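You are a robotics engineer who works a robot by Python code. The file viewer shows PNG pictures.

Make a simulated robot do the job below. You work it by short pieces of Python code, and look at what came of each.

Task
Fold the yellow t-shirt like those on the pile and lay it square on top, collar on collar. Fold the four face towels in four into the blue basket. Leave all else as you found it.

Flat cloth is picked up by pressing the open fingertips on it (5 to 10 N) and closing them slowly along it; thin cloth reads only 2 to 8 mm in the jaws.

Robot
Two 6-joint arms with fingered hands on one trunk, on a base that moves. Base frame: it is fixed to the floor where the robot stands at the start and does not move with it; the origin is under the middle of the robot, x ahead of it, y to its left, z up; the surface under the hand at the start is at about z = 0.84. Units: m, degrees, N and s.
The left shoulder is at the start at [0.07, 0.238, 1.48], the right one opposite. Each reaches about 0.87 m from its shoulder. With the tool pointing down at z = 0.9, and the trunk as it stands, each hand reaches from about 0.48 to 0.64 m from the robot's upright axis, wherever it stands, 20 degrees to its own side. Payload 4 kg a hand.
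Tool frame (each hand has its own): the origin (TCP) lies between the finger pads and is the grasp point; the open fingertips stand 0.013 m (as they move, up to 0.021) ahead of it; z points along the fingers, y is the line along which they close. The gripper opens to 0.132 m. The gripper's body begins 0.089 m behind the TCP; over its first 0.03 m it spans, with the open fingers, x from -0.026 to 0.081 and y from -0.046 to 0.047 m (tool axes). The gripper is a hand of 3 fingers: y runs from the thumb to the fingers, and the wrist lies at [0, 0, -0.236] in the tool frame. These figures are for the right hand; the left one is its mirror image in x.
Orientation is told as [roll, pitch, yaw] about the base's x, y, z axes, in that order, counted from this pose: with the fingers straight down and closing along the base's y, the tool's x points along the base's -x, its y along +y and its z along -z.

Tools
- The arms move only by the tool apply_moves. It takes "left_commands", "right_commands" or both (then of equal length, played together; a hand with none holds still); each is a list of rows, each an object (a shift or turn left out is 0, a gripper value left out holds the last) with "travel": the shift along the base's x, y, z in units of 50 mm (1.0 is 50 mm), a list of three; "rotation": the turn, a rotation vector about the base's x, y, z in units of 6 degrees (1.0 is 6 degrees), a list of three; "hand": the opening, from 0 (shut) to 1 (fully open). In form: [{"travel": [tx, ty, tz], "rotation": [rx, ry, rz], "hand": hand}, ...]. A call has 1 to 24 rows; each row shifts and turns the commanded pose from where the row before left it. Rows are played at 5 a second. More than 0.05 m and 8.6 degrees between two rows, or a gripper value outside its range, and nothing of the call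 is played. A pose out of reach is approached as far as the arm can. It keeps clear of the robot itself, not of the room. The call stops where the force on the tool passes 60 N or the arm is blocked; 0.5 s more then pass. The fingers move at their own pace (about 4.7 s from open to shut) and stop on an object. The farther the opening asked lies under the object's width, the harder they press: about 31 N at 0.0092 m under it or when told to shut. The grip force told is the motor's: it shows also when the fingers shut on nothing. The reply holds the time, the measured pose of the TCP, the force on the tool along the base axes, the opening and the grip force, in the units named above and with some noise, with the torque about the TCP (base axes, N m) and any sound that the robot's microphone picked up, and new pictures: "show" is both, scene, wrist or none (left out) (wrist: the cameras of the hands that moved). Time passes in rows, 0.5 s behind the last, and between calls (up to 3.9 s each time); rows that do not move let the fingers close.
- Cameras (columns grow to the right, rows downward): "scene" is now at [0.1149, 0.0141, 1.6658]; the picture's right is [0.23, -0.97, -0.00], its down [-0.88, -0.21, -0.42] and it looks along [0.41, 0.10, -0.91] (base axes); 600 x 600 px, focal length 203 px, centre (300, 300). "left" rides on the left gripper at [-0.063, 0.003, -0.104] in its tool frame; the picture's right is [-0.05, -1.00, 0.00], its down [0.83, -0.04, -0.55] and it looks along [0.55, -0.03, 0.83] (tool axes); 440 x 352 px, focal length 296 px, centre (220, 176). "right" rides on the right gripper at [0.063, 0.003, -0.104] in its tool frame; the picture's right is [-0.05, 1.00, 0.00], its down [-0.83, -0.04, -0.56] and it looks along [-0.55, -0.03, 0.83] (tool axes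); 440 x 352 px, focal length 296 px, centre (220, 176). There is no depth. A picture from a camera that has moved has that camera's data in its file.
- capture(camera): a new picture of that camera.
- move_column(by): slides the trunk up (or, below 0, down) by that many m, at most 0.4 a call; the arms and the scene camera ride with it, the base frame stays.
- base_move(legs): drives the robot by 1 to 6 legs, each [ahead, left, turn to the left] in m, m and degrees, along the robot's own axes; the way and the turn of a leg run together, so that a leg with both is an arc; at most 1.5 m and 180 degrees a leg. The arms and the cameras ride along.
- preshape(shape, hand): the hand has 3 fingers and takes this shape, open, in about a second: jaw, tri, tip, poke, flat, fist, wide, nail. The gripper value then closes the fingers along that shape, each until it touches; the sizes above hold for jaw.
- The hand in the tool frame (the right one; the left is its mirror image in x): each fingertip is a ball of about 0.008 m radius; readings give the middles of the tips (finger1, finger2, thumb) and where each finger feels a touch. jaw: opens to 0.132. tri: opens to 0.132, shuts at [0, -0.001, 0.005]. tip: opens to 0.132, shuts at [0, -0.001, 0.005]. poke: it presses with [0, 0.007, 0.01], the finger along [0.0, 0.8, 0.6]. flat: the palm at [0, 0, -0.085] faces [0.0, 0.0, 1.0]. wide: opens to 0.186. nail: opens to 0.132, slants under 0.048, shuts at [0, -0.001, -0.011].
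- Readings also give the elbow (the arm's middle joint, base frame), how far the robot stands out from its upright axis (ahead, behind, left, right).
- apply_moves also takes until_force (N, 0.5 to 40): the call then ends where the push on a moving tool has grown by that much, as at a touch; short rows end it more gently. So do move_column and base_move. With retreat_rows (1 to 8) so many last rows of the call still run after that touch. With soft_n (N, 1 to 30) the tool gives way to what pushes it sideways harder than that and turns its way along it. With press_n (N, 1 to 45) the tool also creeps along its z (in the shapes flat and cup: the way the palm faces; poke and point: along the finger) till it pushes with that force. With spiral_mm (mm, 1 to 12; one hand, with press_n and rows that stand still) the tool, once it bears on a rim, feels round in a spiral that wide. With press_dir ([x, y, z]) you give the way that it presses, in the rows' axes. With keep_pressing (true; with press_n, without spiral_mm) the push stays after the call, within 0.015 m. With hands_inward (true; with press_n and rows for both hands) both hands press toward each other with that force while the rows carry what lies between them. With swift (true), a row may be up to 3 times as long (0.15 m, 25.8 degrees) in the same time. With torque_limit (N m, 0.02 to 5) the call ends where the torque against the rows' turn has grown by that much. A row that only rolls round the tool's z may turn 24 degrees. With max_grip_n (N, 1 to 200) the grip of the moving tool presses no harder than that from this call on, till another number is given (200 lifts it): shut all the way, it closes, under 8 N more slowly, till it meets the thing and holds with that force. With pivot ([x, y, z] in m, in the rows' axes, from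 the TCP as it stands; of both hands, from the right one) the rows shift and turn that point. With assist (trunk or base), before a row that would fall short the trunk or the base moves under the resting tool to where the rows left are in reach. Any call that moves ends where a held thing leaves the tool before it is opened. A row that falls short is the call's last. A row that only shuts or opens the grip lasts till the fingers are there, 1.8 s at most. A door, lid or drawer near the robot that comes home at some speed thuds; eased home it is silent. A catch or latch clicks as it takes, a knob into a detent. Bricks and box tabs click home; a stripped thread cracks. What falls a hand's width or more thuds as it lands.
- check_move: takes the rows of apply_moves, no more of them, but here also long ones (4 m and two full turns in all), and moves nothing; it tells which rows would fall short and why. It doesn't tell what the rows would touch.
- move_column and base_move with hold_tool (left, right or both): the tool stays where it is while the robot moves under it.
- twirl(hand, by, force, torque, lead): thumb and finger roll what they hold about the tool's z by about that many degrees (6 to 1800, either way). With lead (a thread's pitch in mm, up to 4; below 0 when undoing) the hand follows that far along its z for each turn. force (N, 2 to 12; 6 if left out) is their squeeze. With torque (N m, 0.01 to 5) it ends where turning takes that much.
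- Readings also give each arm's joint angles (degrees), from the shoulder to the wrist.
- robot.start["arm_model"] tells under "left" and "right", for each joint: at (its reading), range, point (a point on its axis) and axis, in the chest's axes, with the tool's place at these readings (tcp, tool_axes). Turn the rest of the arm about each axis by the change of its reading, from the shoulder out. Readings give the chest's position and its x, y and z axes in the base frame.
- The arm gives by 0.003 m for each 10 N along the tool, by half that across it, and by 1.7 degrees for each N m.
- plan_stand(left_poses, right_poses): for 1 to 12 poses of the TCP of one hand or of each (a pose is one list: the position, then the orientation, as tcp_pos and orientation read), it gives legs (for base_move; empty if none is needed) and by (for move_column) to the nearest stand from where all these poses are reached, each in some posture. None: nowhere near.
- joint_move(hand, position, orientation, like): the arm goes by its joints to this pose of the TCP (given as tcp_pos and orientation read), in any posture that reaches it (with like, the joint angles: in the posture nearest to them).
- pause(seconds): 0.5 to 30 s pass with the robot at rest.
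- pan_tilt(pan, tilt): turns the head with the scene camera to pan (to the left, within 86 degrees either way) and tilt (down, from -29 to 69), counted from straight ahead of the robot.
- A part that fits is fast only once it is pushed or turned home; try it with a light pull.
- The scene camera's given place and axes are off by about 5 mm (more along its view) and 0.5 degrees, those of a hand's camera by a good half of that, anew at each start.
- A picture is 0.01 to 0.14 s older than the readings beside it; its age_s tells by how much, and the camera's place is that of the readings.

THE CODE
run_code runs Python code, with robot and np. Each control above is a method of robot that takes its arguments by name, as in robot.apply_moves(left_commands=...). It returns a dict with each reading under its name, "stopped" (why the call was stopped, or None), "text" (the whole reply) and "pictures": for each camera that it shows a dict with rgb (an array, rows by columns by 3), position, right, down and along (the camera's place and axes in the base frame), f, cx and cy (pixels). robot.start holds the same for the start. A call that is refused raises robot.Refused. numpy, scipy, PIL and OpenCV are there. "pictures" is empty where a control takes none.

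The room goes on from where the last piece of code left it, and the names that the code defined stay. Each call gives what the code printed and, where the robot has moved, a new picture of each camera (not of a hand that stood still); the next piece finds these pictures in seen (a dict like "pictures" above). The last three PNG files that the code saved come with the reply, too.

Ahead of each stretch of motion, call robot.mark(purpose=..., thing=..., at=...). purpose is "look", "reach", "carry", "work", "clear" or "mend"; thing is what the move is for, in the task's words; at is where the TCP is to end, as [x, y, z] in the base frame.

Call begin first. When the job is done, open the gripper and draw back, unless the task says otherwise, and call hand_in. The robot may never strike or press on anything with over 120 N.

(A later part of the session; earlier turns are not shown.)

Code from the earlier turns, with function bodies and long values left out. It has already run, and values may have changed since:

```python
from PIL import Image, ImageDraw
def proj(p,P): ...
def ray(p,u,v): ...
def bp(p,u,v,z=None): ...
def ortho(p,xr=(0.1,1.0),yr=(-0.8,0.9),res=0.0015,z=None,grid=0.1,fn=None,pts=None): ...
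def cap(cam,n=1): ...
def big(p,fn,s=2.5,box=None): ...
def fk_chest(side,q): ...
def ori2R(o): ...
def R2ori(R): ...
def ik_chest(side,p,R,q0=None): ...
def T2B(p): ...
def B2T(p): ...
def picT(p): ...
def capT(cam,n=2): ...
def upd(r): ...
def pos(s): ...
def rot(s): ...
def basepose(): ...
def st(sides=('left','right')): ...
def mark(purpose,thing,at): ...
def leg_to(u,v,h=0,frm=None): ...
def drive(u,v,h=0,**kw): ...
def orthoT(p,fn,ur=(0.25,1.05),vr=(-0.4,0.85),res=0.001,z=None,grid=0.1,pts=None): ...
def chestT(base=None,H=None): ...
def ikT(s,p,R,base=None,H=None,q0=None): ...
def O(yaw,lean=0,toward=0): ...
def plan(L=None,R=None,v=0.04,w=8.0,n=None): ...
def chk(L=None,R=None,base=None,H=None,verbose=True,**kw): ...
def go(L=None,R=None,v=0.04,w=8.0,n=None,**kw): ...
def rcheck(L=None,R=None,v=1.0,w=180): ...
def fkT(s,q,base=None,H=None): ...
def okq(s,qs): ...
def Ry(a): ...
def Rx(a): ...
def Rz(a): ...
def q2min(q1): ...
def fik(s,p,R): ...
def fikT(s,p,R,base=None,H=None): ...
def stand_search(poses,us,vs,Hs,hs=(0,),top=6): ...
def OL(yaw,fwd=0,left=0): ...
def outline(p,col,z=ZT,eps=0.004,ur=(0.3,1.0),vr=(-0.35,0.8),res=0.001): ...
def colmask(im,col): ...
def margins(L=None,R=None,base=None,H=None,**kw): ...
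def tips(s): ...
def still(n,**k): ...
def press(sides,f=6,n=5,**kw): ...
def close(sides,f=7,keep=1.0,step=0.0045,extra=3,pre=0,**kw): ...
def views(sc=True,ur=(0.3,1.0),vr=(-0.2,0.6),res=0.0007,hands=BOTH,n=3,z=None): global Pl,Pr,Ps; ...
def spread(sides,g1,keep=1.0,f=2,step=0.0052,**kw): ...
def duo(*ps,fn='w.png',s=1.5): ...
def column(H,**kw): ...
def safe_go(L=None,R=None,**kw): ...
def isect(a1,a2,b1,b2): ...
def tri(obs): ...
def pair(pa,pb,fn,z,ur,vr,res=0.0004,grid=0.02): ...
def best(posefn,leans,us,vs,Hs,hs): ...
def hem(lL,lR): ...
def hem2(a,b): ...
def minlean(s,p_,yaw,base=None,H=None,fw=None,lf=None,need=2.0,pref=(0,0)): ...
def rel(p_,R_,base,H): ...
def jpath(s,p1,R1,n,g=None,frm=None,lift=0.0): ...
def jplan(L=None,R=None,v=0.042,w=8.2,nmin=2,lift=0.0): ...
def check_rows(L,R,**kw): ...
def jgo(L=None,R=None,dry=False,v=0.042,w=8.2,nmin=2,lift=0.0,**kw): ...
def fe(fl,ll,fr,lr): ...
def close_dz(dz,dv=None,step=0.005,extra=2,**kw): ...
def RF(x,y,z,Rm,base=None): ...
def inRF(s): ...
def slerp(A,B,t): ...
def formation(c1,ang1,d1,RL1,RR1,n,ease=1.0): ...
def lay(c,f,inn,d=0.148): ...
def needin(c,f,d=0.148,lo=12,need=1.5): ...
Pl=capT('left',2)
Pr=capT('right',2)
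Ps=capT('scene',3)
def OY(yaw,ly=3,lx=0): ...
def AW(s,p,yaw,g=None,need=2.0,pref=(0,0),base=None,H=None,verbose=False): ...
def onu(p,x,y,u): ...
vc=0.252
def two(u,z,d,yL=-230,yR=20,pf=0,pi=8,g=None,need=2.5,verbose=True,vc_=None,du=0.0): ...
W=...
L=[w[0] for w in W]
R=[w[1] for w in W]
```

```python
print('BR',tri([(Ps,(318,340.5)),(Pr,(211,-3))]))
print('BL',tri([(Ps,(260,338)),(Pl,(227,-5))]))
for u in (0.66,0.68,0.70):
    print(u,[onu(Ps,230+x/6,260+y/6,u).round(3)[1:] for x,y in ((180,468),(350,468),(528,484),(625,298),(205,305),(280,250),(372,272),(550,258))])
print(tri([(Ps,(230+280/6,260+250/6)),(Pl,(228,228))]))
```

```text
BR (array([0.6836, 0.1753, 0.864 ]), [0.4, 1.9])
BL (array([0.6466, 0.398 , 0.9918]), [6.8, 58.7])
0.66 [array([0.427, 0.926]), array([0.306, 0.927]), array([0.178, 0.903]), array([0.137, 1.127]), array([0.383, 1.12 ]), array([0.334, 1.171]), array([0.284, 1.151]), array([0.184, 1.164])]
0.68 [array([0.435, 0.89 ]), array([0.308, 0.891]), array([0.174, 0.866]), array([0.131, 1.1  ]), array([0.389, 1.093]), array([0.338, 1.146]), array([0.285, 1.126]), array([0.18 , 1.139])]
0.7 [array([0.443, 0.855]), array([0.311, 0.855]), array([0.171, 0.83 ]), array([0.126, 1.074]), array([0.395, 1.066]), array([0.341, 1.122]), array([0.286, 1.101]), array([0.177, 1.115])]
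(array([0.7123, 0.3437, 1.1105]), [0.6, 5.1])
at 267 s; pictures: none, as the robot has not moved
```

```python
L=[AW('left',(0.665,0.364,1.05),-230,pref=(4,-16),need=2.5,verbose=True),AW('left',(0.60,0.366,1.00),-230,pref=(2,-20),need=2.5,verbose=True),AW('left',(0.535,0.368,0.955),-230,pref=(0,-20),need=2.5,verbose=True)]
R=[AW('right',(0.67,0.147,1.072),20,pref=(4,16),need=2.5,verbose=True),AW('right',(0.60,0.149,1.022),20,pref=(2,20),need=2.5,verbose=True),AW('right',(0.53,0.151,0.972),20,pref=(0,20),need=2.5,verbose=True)]
mark('work','white face towel',R[-1][0])
safe_go(L,R,v=0.025)
st(); views(ur=(0.4,0.85),vr=(0.03,0.53),res=0.0005); big(Ps,'a.png',6,box=(230,290,370,410))
```

```text
left [0.665 0.364 1.05 ] -230 2 -16
left [0.6   0.366 1.   ] -230 2 -22
left [0.535 0.368 0.955] -230 0 -22
right [0.67  0.147 1.072] 20 4 16
right [0.6   0.149 1.022] 20 0 22
right [0.53  0.151 0.972] 20 -2 24
left pos [0.5348 0.3685 0.9554] ori [ 14.6  16.6 132.4] F [ 0.4 -0.4  0.2] open 0.011 grip 31.2 q [3.2, -6.3, 0.0, 92.7, 15.7, -95.5, -137.9]
right pos [0.5297 0.1505 0.9719] ori [23.3 -6.  18.8] F [0.6 1.1 0.8] open 0.0094 grip 31.2 q [3.9, -6.4, 0.0, 94.2, 17.8, -99.6, -106.7]
t 269.9 base [ 0.1    0.257 -0.4  ] H 1.4891 stopped: None
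at 270 s; pictures: scene, right, left, o0.png, w.png, a.png
```

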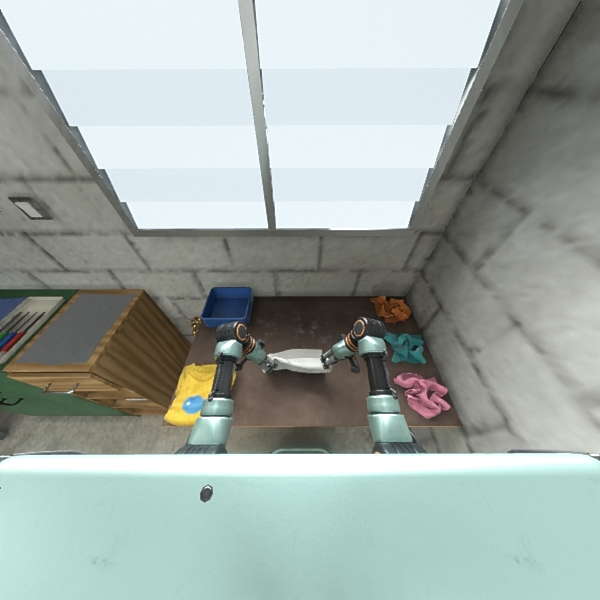

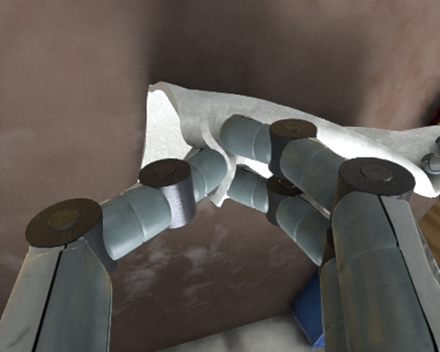

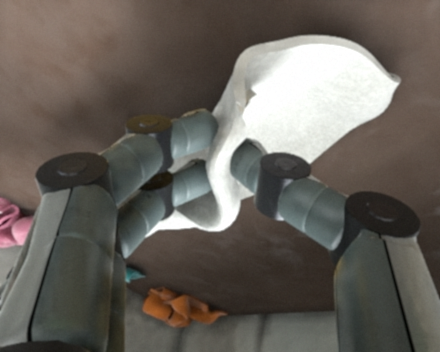

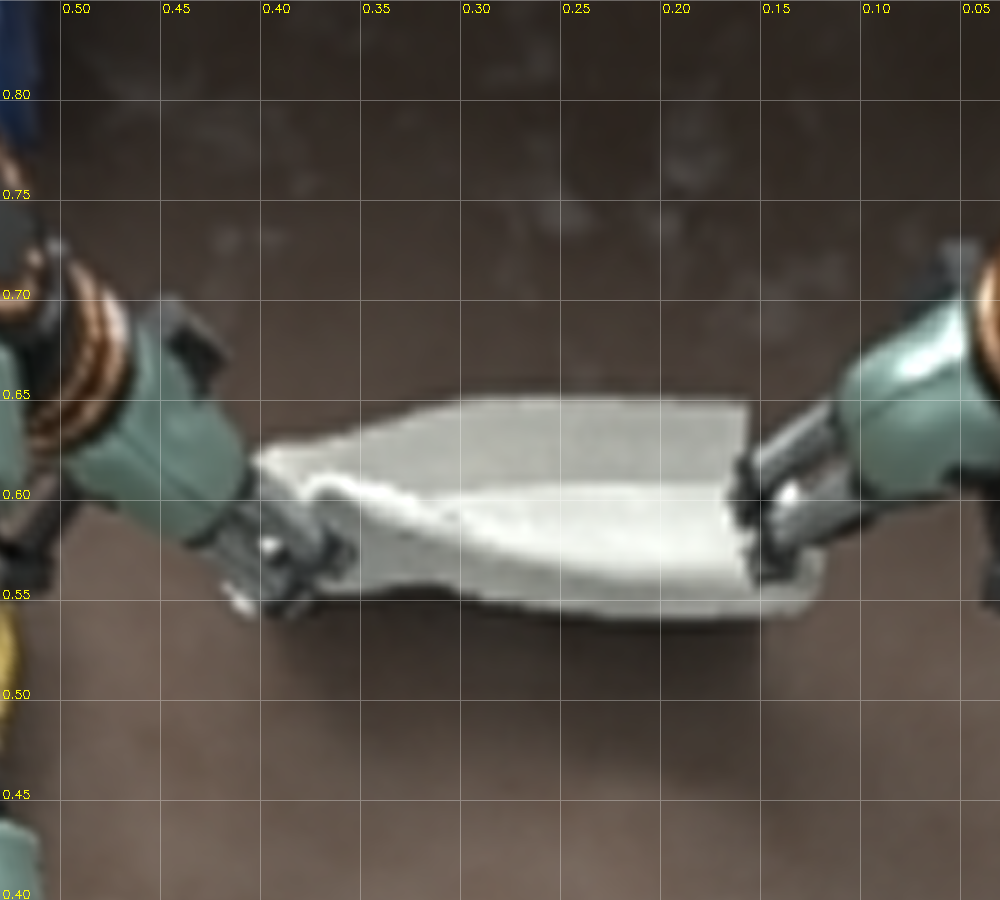

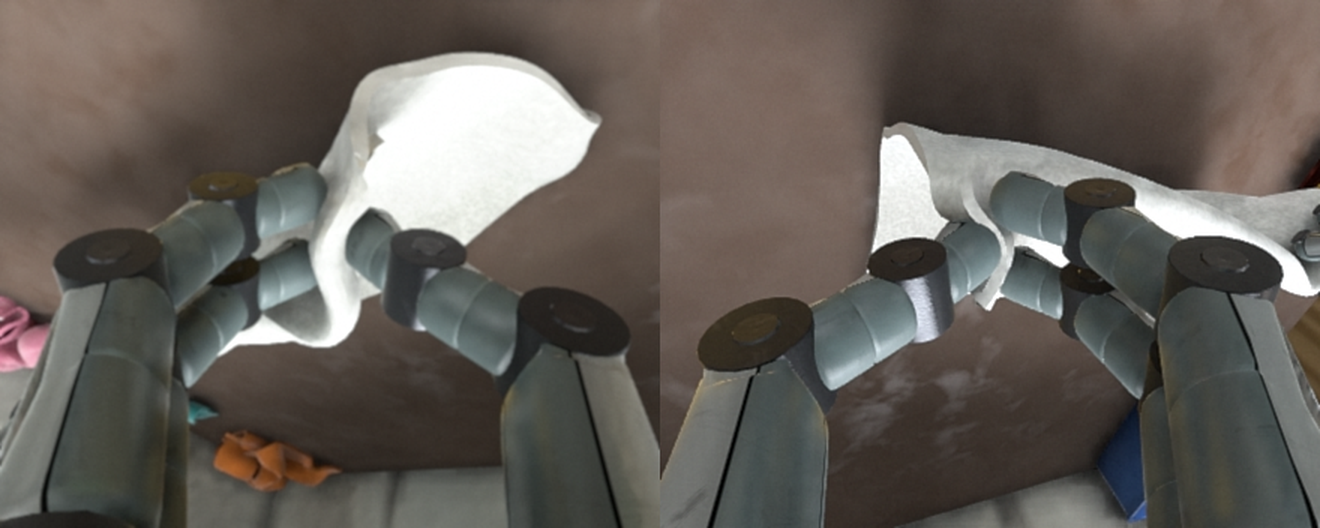

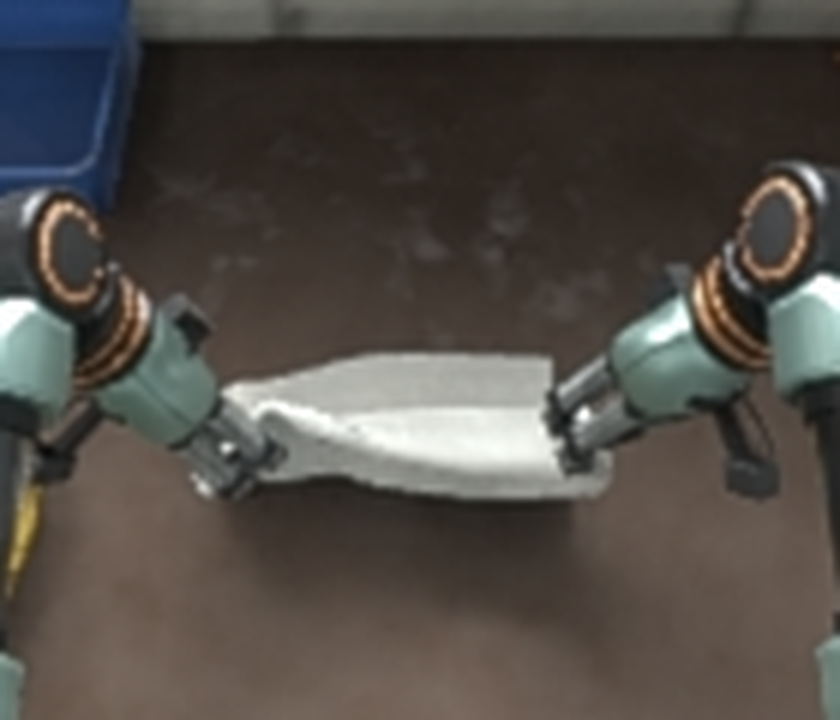

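```python
print(tri([(Ps,(267.5,355.3)),(Pl,(401,80))]))
for z in (0.843,0.86,0.88):
    print(z,[bp(Pl,x,y,z)[:2].round(3) for x,y in ((401,80),(385,110),(355,128),(312,163),(320,37),(250,48))])
Pl=capT('left',4)
im=Pl['rgb'].astype(float); im=(np.clip((im-120)/135,0,1)**2*255).astype(np.uint8)
Image.fromarray(im).crop((180,0,440,240)).resize((1040,960),Image.LANCZOS).save('a.png')
orthoT(Pl,'b.png',ur=(0.45,0.72),vr=(0.2,0.48),res=0.0003,grid=0.02,z=0.843)
```

```text
(array([0.6368, 0.4077, 0.8054]), [0.1, 0.5])
0.843 [array([0.614, 0.415]), array([0.629, 0.397]), array([0.632, 0.373]), array([0.645, 0.325]), array([0.558, 0.394]), array([0.534, 0.356])]
0.86 [array([0.603, 0.418]), array([0.617, 0.401]), array([0.619, 0.38 ]), array([0.632, 0.336]), array([0.552, 0.398]), array([0.53 , 0.364])]
0.88 [array([0.59 , 0.421]), array([0.603, 0.407]), array([0.605, 0.388]), array([0.616, 0.349]), array([0.545, 0.404]), array([0.526, 0.374])]
at 270 s; pictures: a.png, b.png
```

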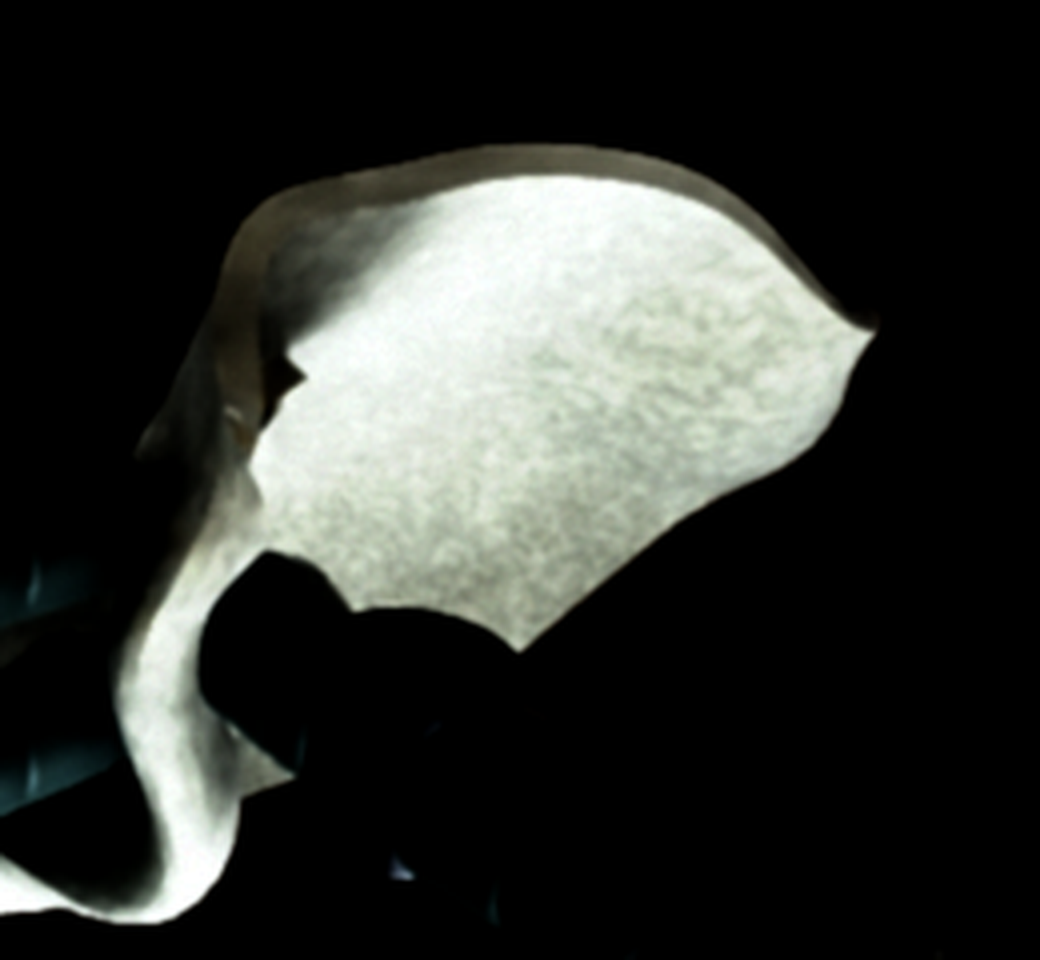

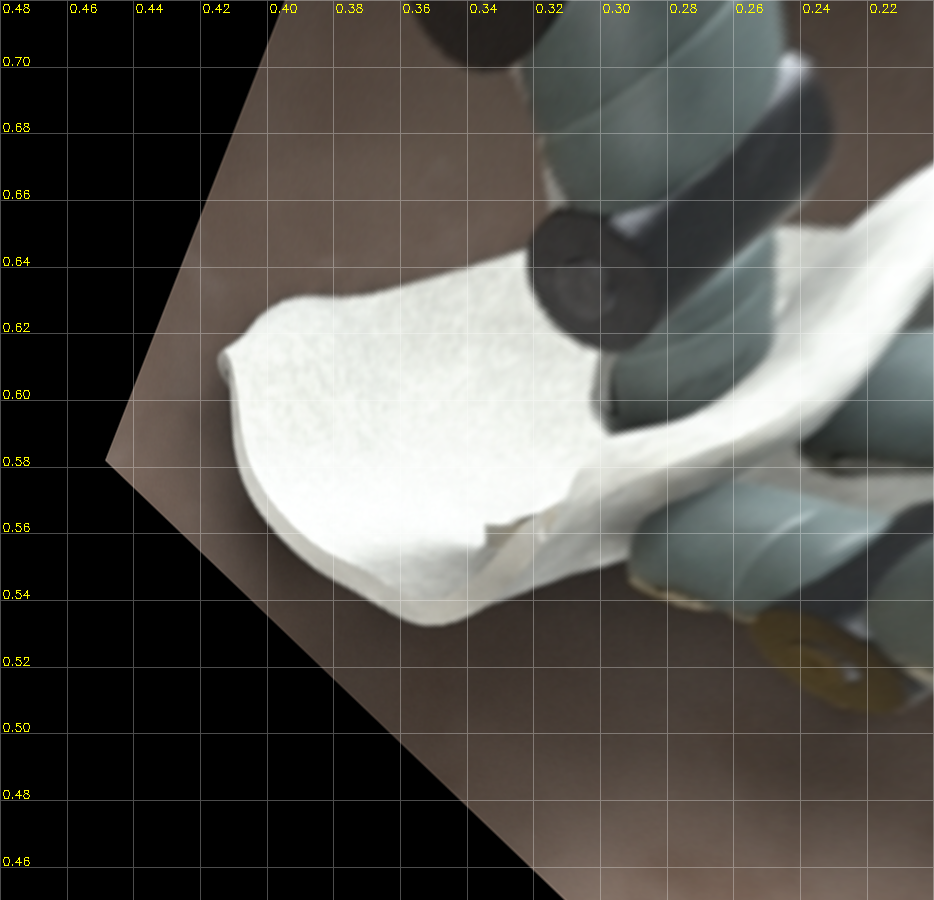

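```python
mark('work','white face towel',pos('right')+[-0.06,0,0])
drive(0.035,0.257,0)
st(); views(ur=(0.35,0.8),vr=(0.03,0.53),res=0.0005)
pair(Pl,Pr,'p.png',0.843,(0.42,0.66),(0.12,0.46),0.0005)
```

```text
left pos [0.466  0.3708 0.9569] ori [ 14.4  16.7 132.7] F [-0.1 -1.1  0.1] open 0.011 grip 31.3 q [3.3, -6.3, 0.0, 92.6, 15.7, -95.5, -137.9]
right pos [0.4621 0.153  0.9734] ori [23.2 -6.1 19.1] F [-0.   1.3  0.8] open 0.0094 grip 31.0 q [4.0, -6.4, 0.0, 94.2, 17.7, -99.6, -106.7]
t 271.6 base [0.032 0.257 0.6  ] H 1.4892 stopped: None
at 273 s; pictures: scene, right, left, o0.png, w.png, p.png
```

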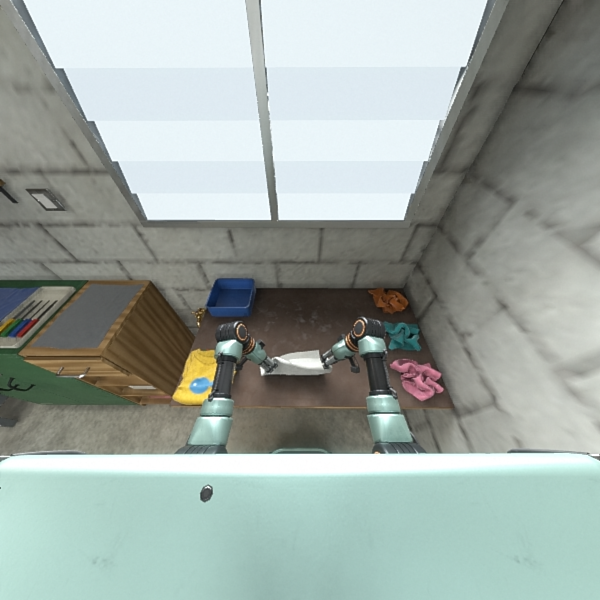

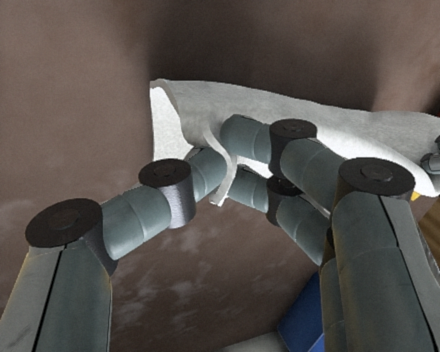

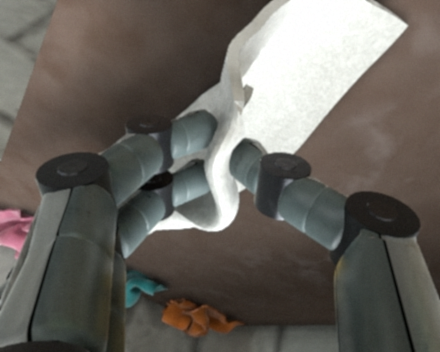

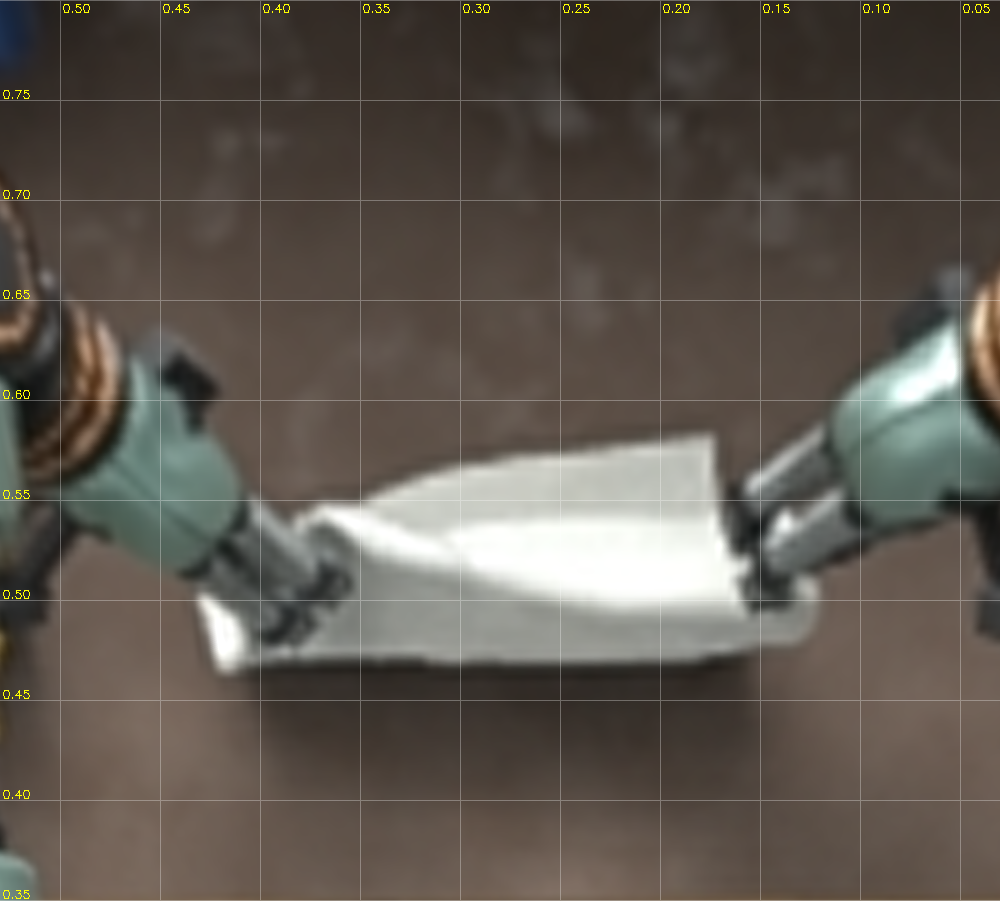

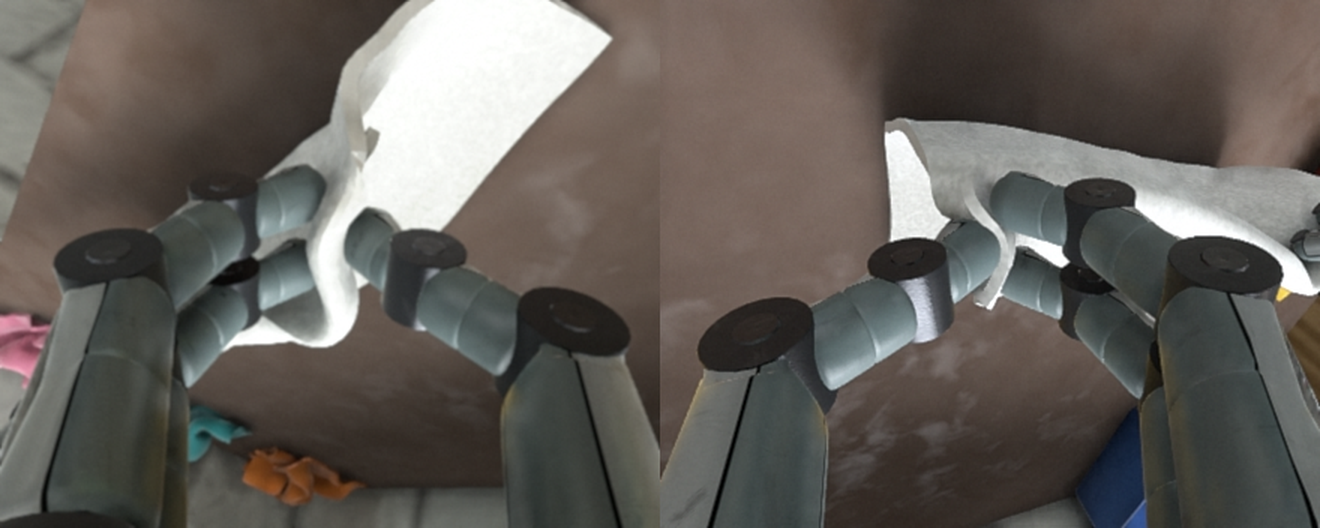

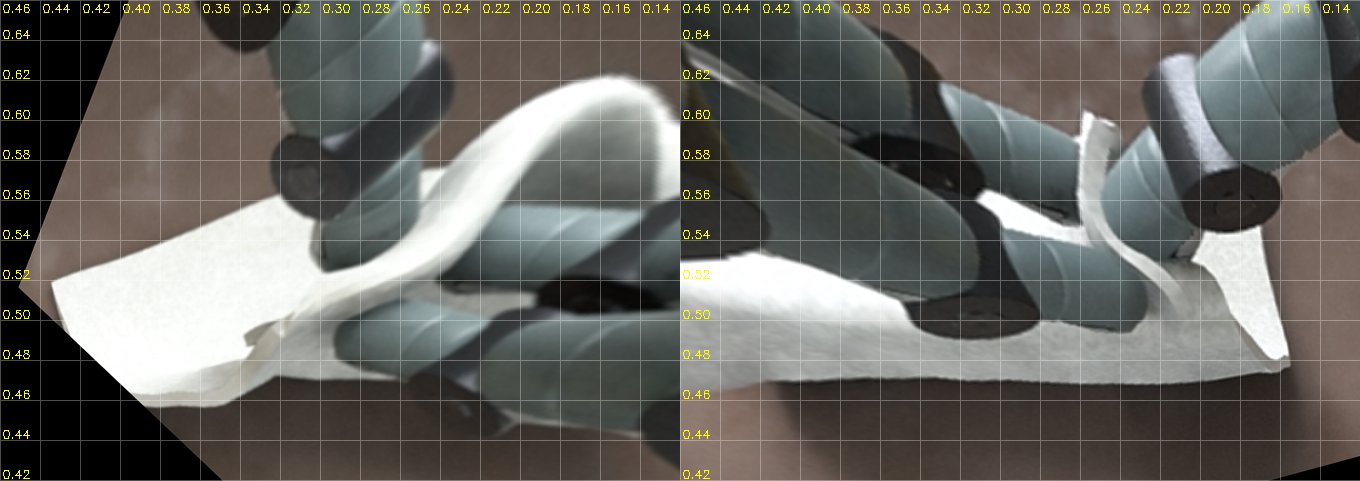

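```python
d=ray(Pl,250,95); d/=np.linalg.norm(d)
for t in (0.13,0.15,0.17,0.19): print(t,(Pl['position']+d*t-pos('left')).round(3))
L=[AW('left',(0.485,0.382,0.935),-230,pref=(4,-14),need=2.5,verbose=True),AW('left',(0.508,0.396,0.91),-230,pref=(12,-6),need=2.0,verbose=True)]
R=[AW('right',(0.515,0.170,0.935),26,pref=(0,22),need=2.5,verbose=True),AW('right',(0.557,0.187,0.878),32,pref=(0,16),need=2.0,verbose=True)]
print(rcheck(L,R)['text'],margins(L,R))
mark('work','white face towel',R[-1][0])
safe_go(L,R,v=0.02)
st(); views(ur=(0.33,0.7),vr=(0.08,0.5),res=0.0005)
pair(Pl,Pr,'p.png',0.843,(0.38,0.64),(0.12,0.47),0.0005)
```

```text
0.13 [-0.001  0.015 -0.027]
0.15 [ 0.004  0.005 -0.044]
0.17 [ 0.01  -0.005 -0.06 ]
0.19 [ 0.016 -0.015 -0.076]
left [0.485 0.382 0.935] -230 4 -18
left [0.508 0.396 0.91 ] -230 12 -14
right [0.515 0.17  0.935] 26 0 26
right [0.557 0.187 0.878] 32 -2 16
every row is in reach
left fingertips at the last pose, as now bent (base frame): [[0.58, 0.259, 0.901], [0.589, 0.239, 0.909], [0.602, 0.259, 0.908]]
right fingertips at the last pose, as now bent (base frame): [[0.574, 0.046, 0.874], [0.597, 0.053, 0.878], [0.59, 0.035, 0.876]] {'left': (2.5, 3, 4), 'right': (0.9, 2, 4)}
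left pos [0.5103 0.3963 0.9075] ori [-1.000e-01  1.850e+01  1.298e+02] F [ 0.5 -0.7  0. ] open 0.0108 grip 30.8 q [2.3, -6.5, 0.0, 85.9, 7.9, -76.3, -142.0]
right pos [0.5589 0.1878 0.876 ] ori [14.8 -6.7 30.9] F [0.  0.6 0.9] open 0.0092 grip 31.0 q [26.9, -10.4, 0.0, 46.1, 7.2, -74.0, -118.7]
t 275.3 base [0.033 0.257 0.6  ] H 1.4891 stopped: None
at 275 s; pictures: scene, right, left, o0.png, w.png, p.png
```

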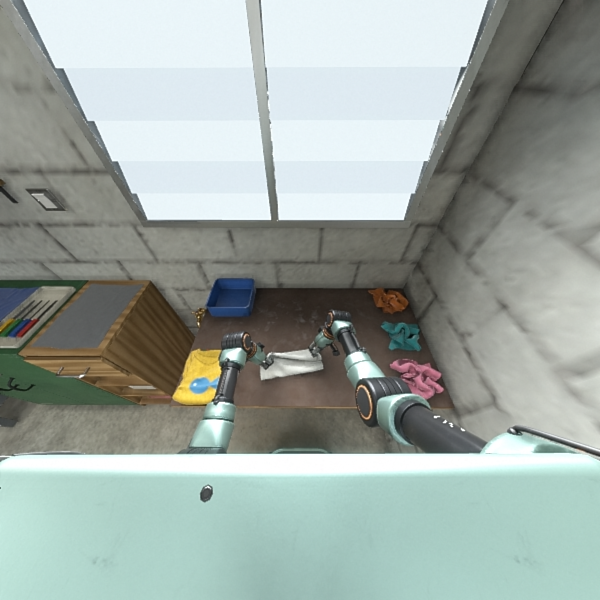

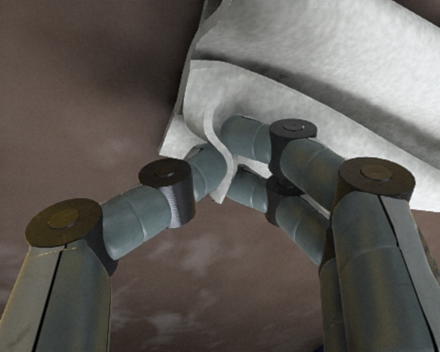

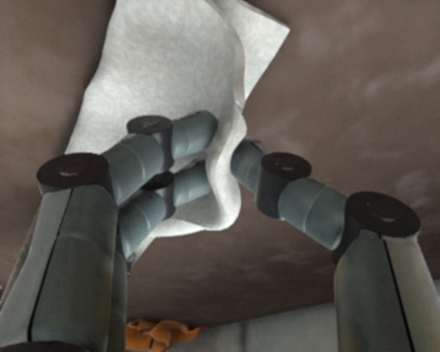

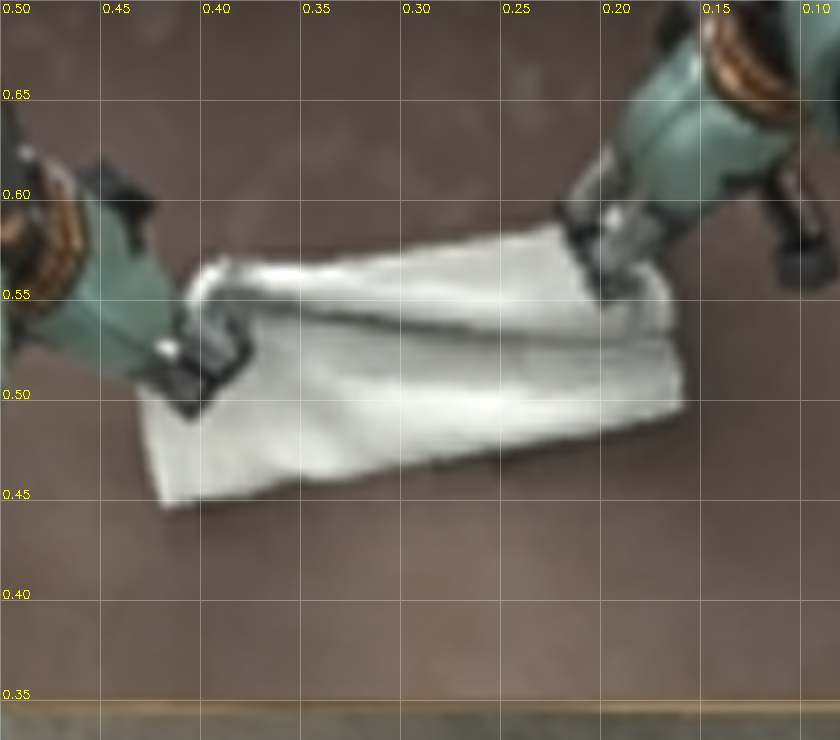

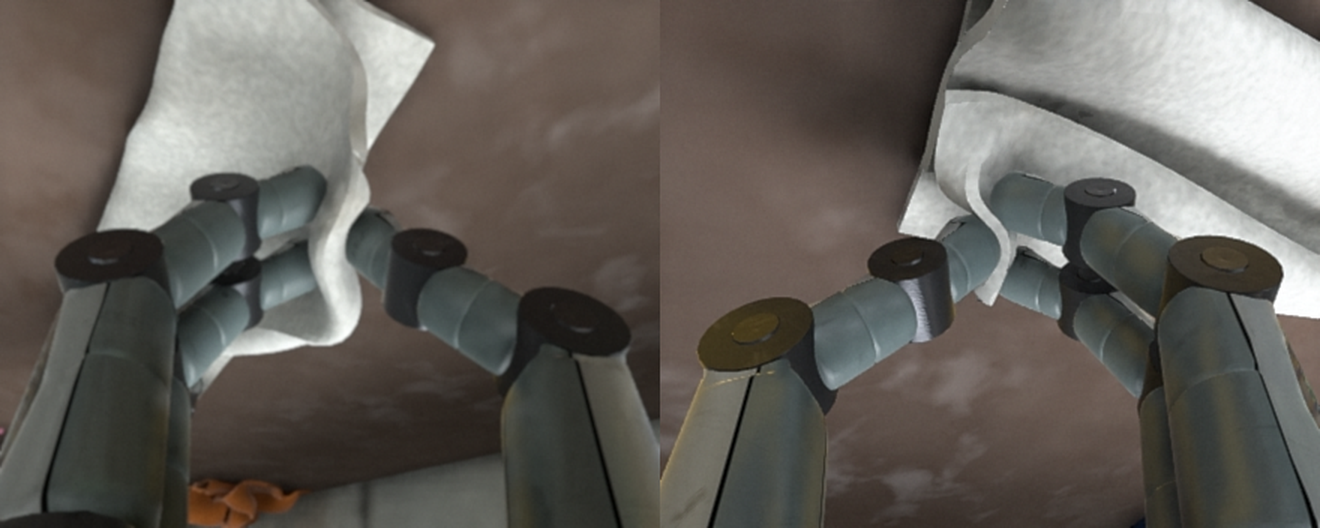

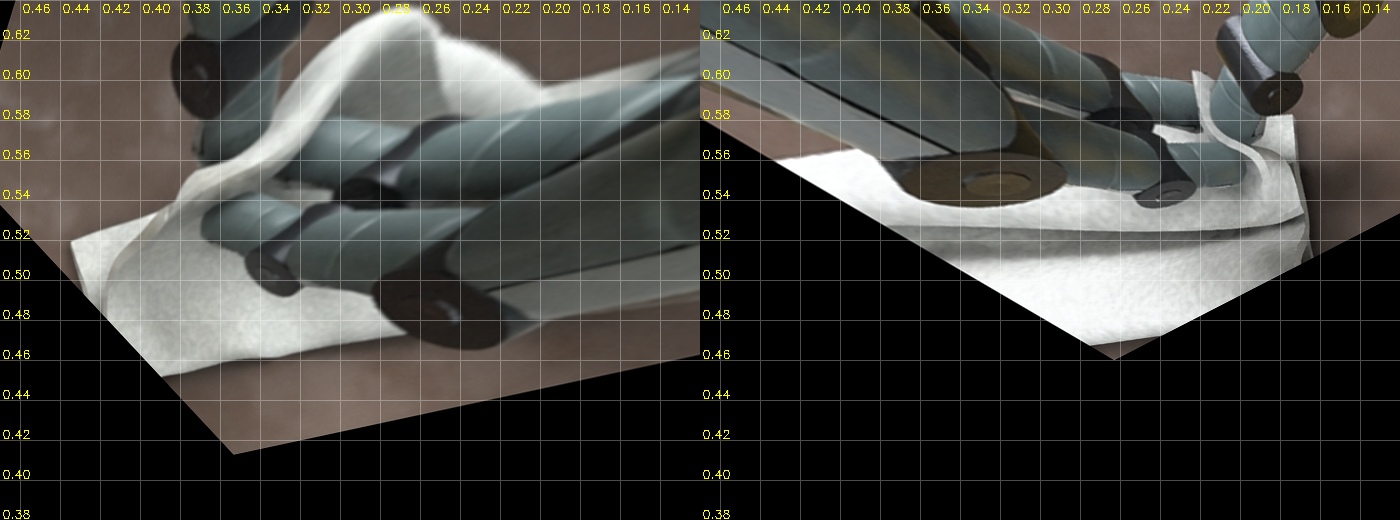

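```python
L=[AW('left',(0.565,0.405,0.91),-230,pref=(16,0),need=2.0,verbose=True),AW('left',(0.56,0.402,0.882),-230,pref=(16,0),need=2.0,verbose=True),AW('left',(0.52,0.388,0.866),-230,pref=(16,0),need=2.0,verbose=True)]
print(rcheck(L,None)['text'],margins(L,None))
mark('mend','white face towel',L[-1][0])
safe_go(L,None,v=[0.03,0.015,0.015])
st(['left']); views(ur=(0.33,0.7),vr=(0.08,0.5),res=0.0005)
```

```text
left [0.565 0.405 0.91 ] -230 16 -10
left [0.56  0.402 0.882] -230 16 -10
left [0.52  0.388 0.866] -230 16 -14
every row is in reach
left fingertips at the last pose, as now bent (base frame): [[0.587, 0.248, 0.858], [0.597, 0.228, 0.867], [0.609, 0.248, 0.866]] {'left': (2.1, 4, 5)}
left pos [0.5211 0.3879 0.8668] ori [ -3.4  20.9 129.6] F [1.8 1.  1.8] open 0.0108 grip 30.5 q [3.1, -7.1, 0.0, 76.6, 7.7, -63.9, -143.2]
t 277.4 base [0.033 0.257 0.5  ] H 1.4892 stopped: None
at 277 s; pictures: scene, left, o0.png, w.png
```

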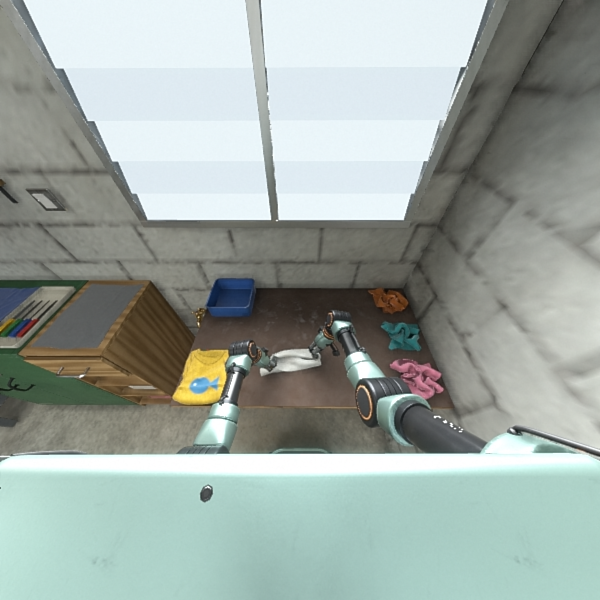

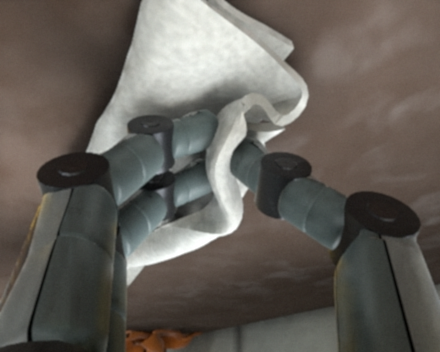

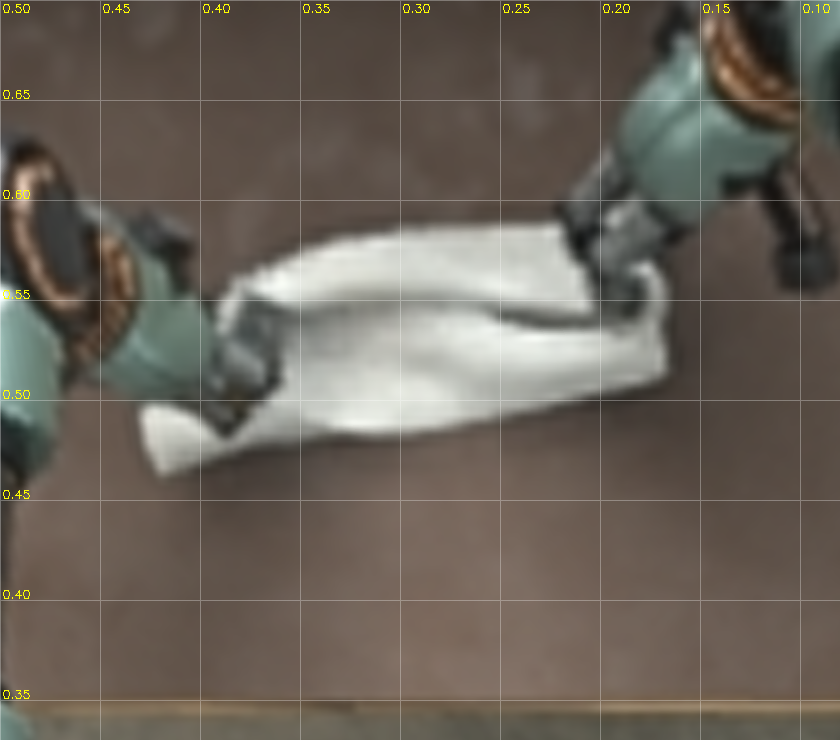

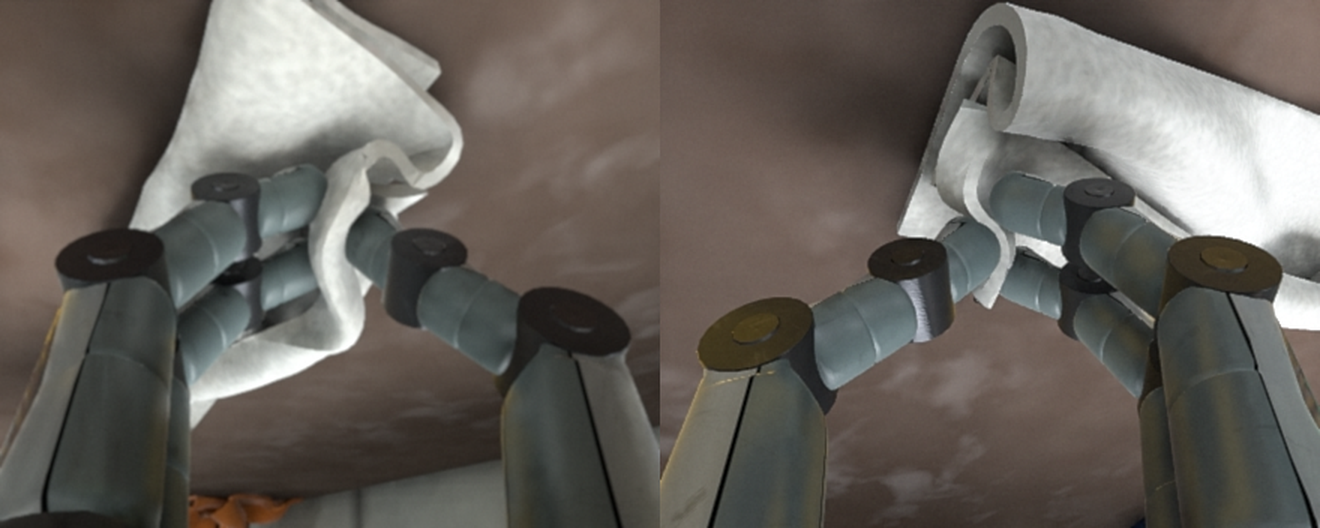

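```python
mark('mend','white face towel',(0.53,0.41,0.93))
go([((0.519,0.388,0.869),None,0.026)],None,n=3)
L=[((0.519,0.390,0.89),None,0.04),AW('left',(0.53,0.415,0.935),-205,g=0.04,pref=(0,-3),need=2.0,verbose=True)]
safe_go(L,None,v=0.02)
st(['left']); views(ur=(0.4,0.68),vr=(0.12,0.5),res=0.0004)
orthoT(Pl,'b.png',ur=(0.42,0.66),vr=(0.24,0.50),res=0.0003,grid=0.02,z=0.848)
```

```text
left [0.53  0.415 0.935] -205 0 -8
left pos [0.5305 0.4155 0.9361] ori [  7.1   3.5 155. ] F [0.4 0.  0.3] open 0.0398 grip 0.1 q [14.4, -6.7, 0.0, 77.9, 1.4, -92.0, -113.9]
t 280.6 base [0.033 0.257 0.6  ] H 1.4891 stopped: None
at 281 s; pictures: scene, left, o0.png, w.png, b.png
```

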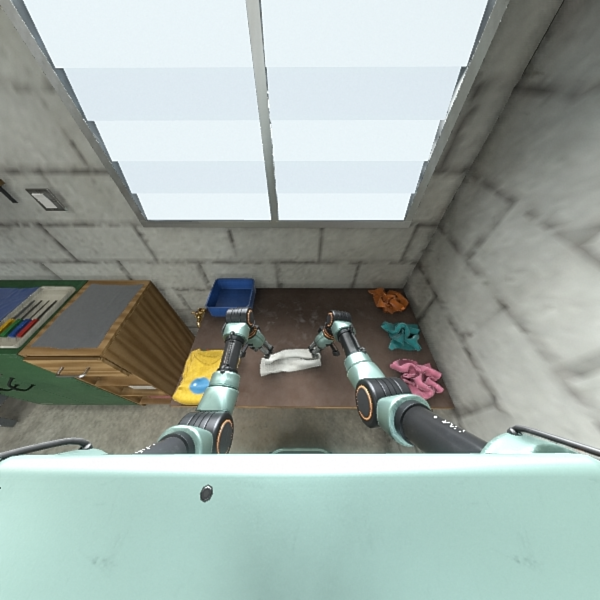

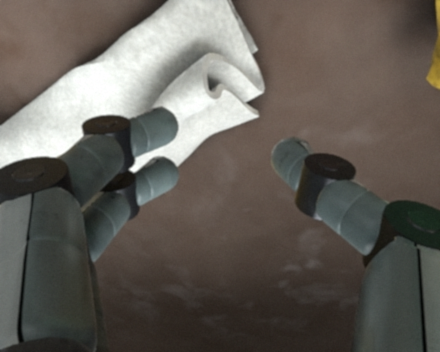

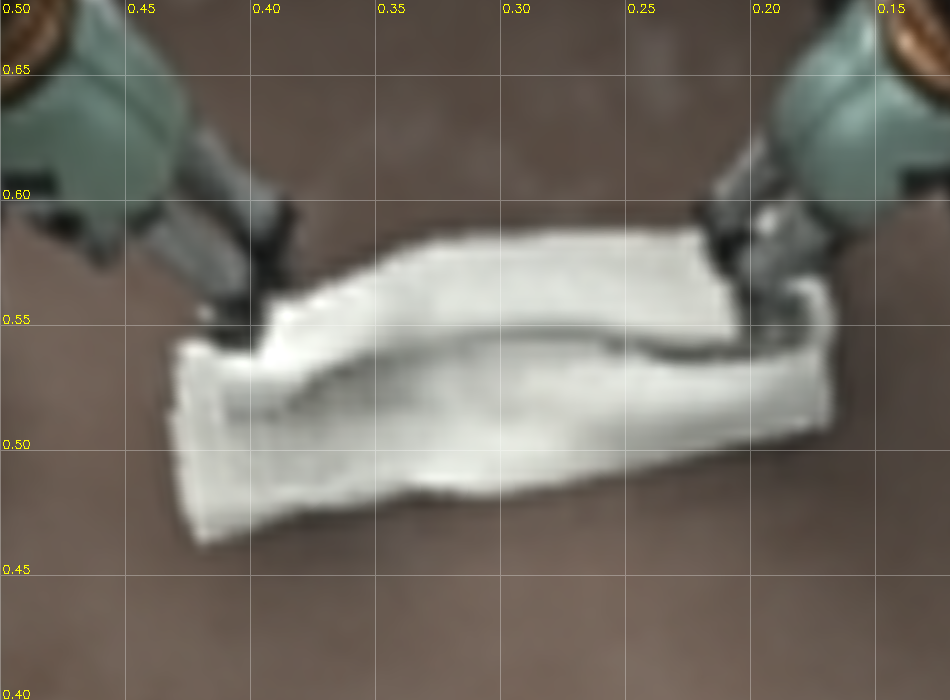

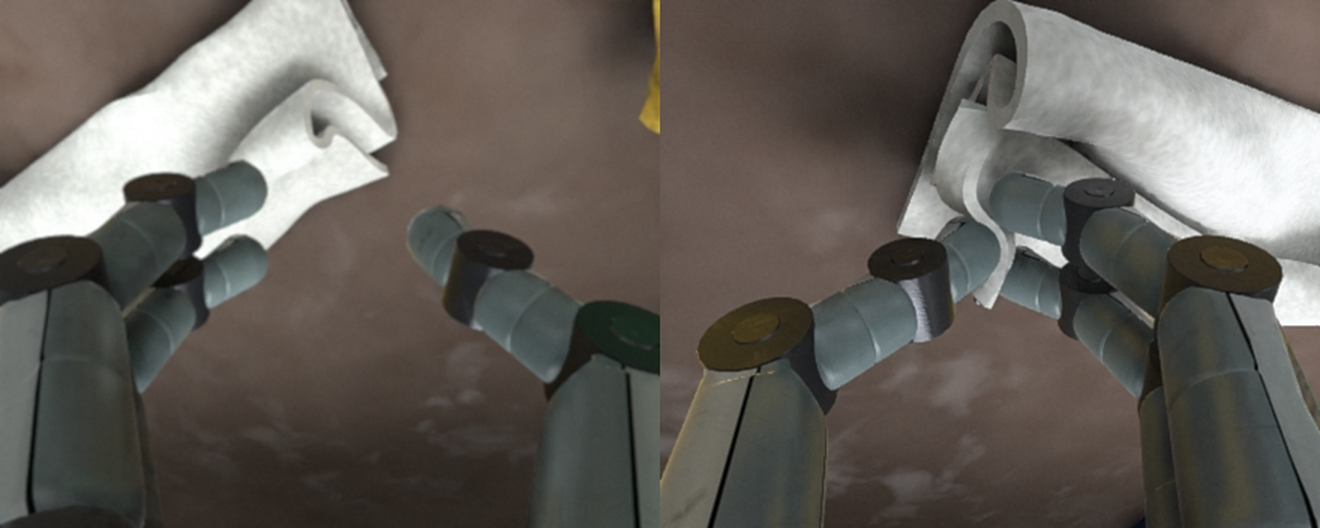

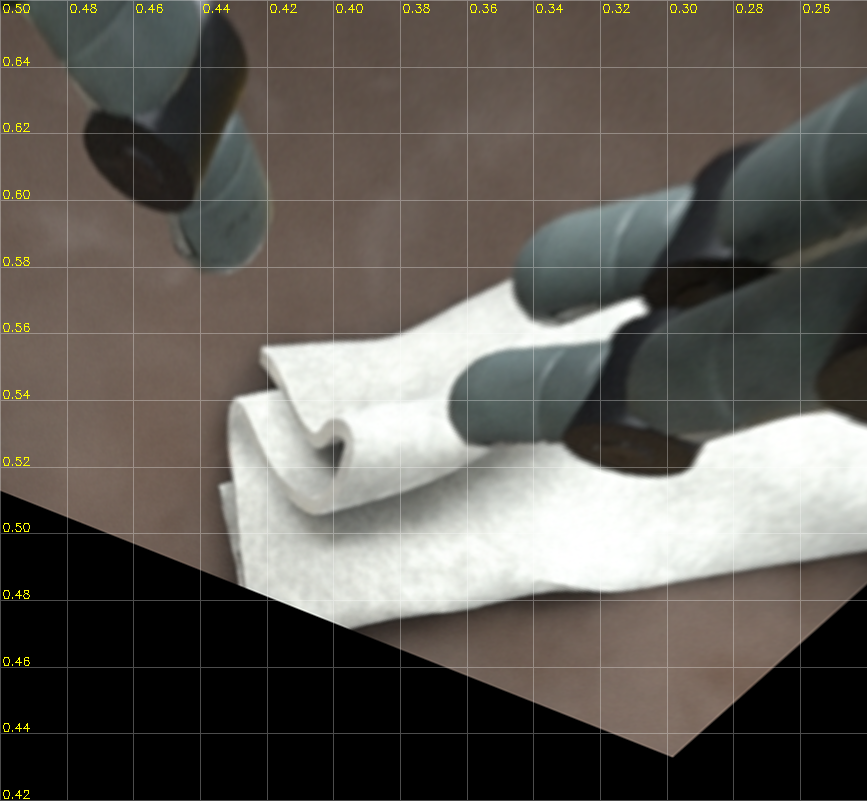

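```python
print(minlean('left',(0.554,0.4035,0.862),-255,fw=np.arange(-20,21,1),lf=np.arange(-20,21,1),need=1.5,pref=(-10,-3)))
RL_=OL(-255,-10,-4)
L=[((0.562,0.408,0.90),OL(-245,-8,-6),0.034),((0.562,0.406,0.876),RL_,0.034),((0.555,0.4035,0.866),RL_,0.034)]
print(rcheck(L,None)['text'],margins(L,None))
mark('mend','white face towel',L[-1][0])
safe_go(L,None,v=[0.03,0.02,0.012])
st(['left']); print(tips('left').round(3)); views(sc=False,hands=['left'])
```

```text
(np.float64(0.0), np.int64(-10), np.int64(-3))
every row is in reach
left fingertips at the last pose, as now bent (base frame): [[0.609, 0.262, 0.866], [0.609, 0.238, 0.867], [0.665, 0.25, 0.857]] {'left': (2.8, 0, 9)}
left pos [0.5533 0.4035 0.8665] ori [ 10.8   0.9 105.3] F [ 0.4 -0.1  0.4] open 0.034 grip 0.0 q [36.8, -7.4, 0.0, 29.4, -1.5, -76.2, -159.8]
t 283.8 base [0.033 0.257 0.5  ] H 1.4891 stopped: None
[[0.526 0.408 0.866]
 [0.532 0.385 0.866]
 [0.577 0.41  0.858]]
at 284 s; pictures: scene, left, w.png
```

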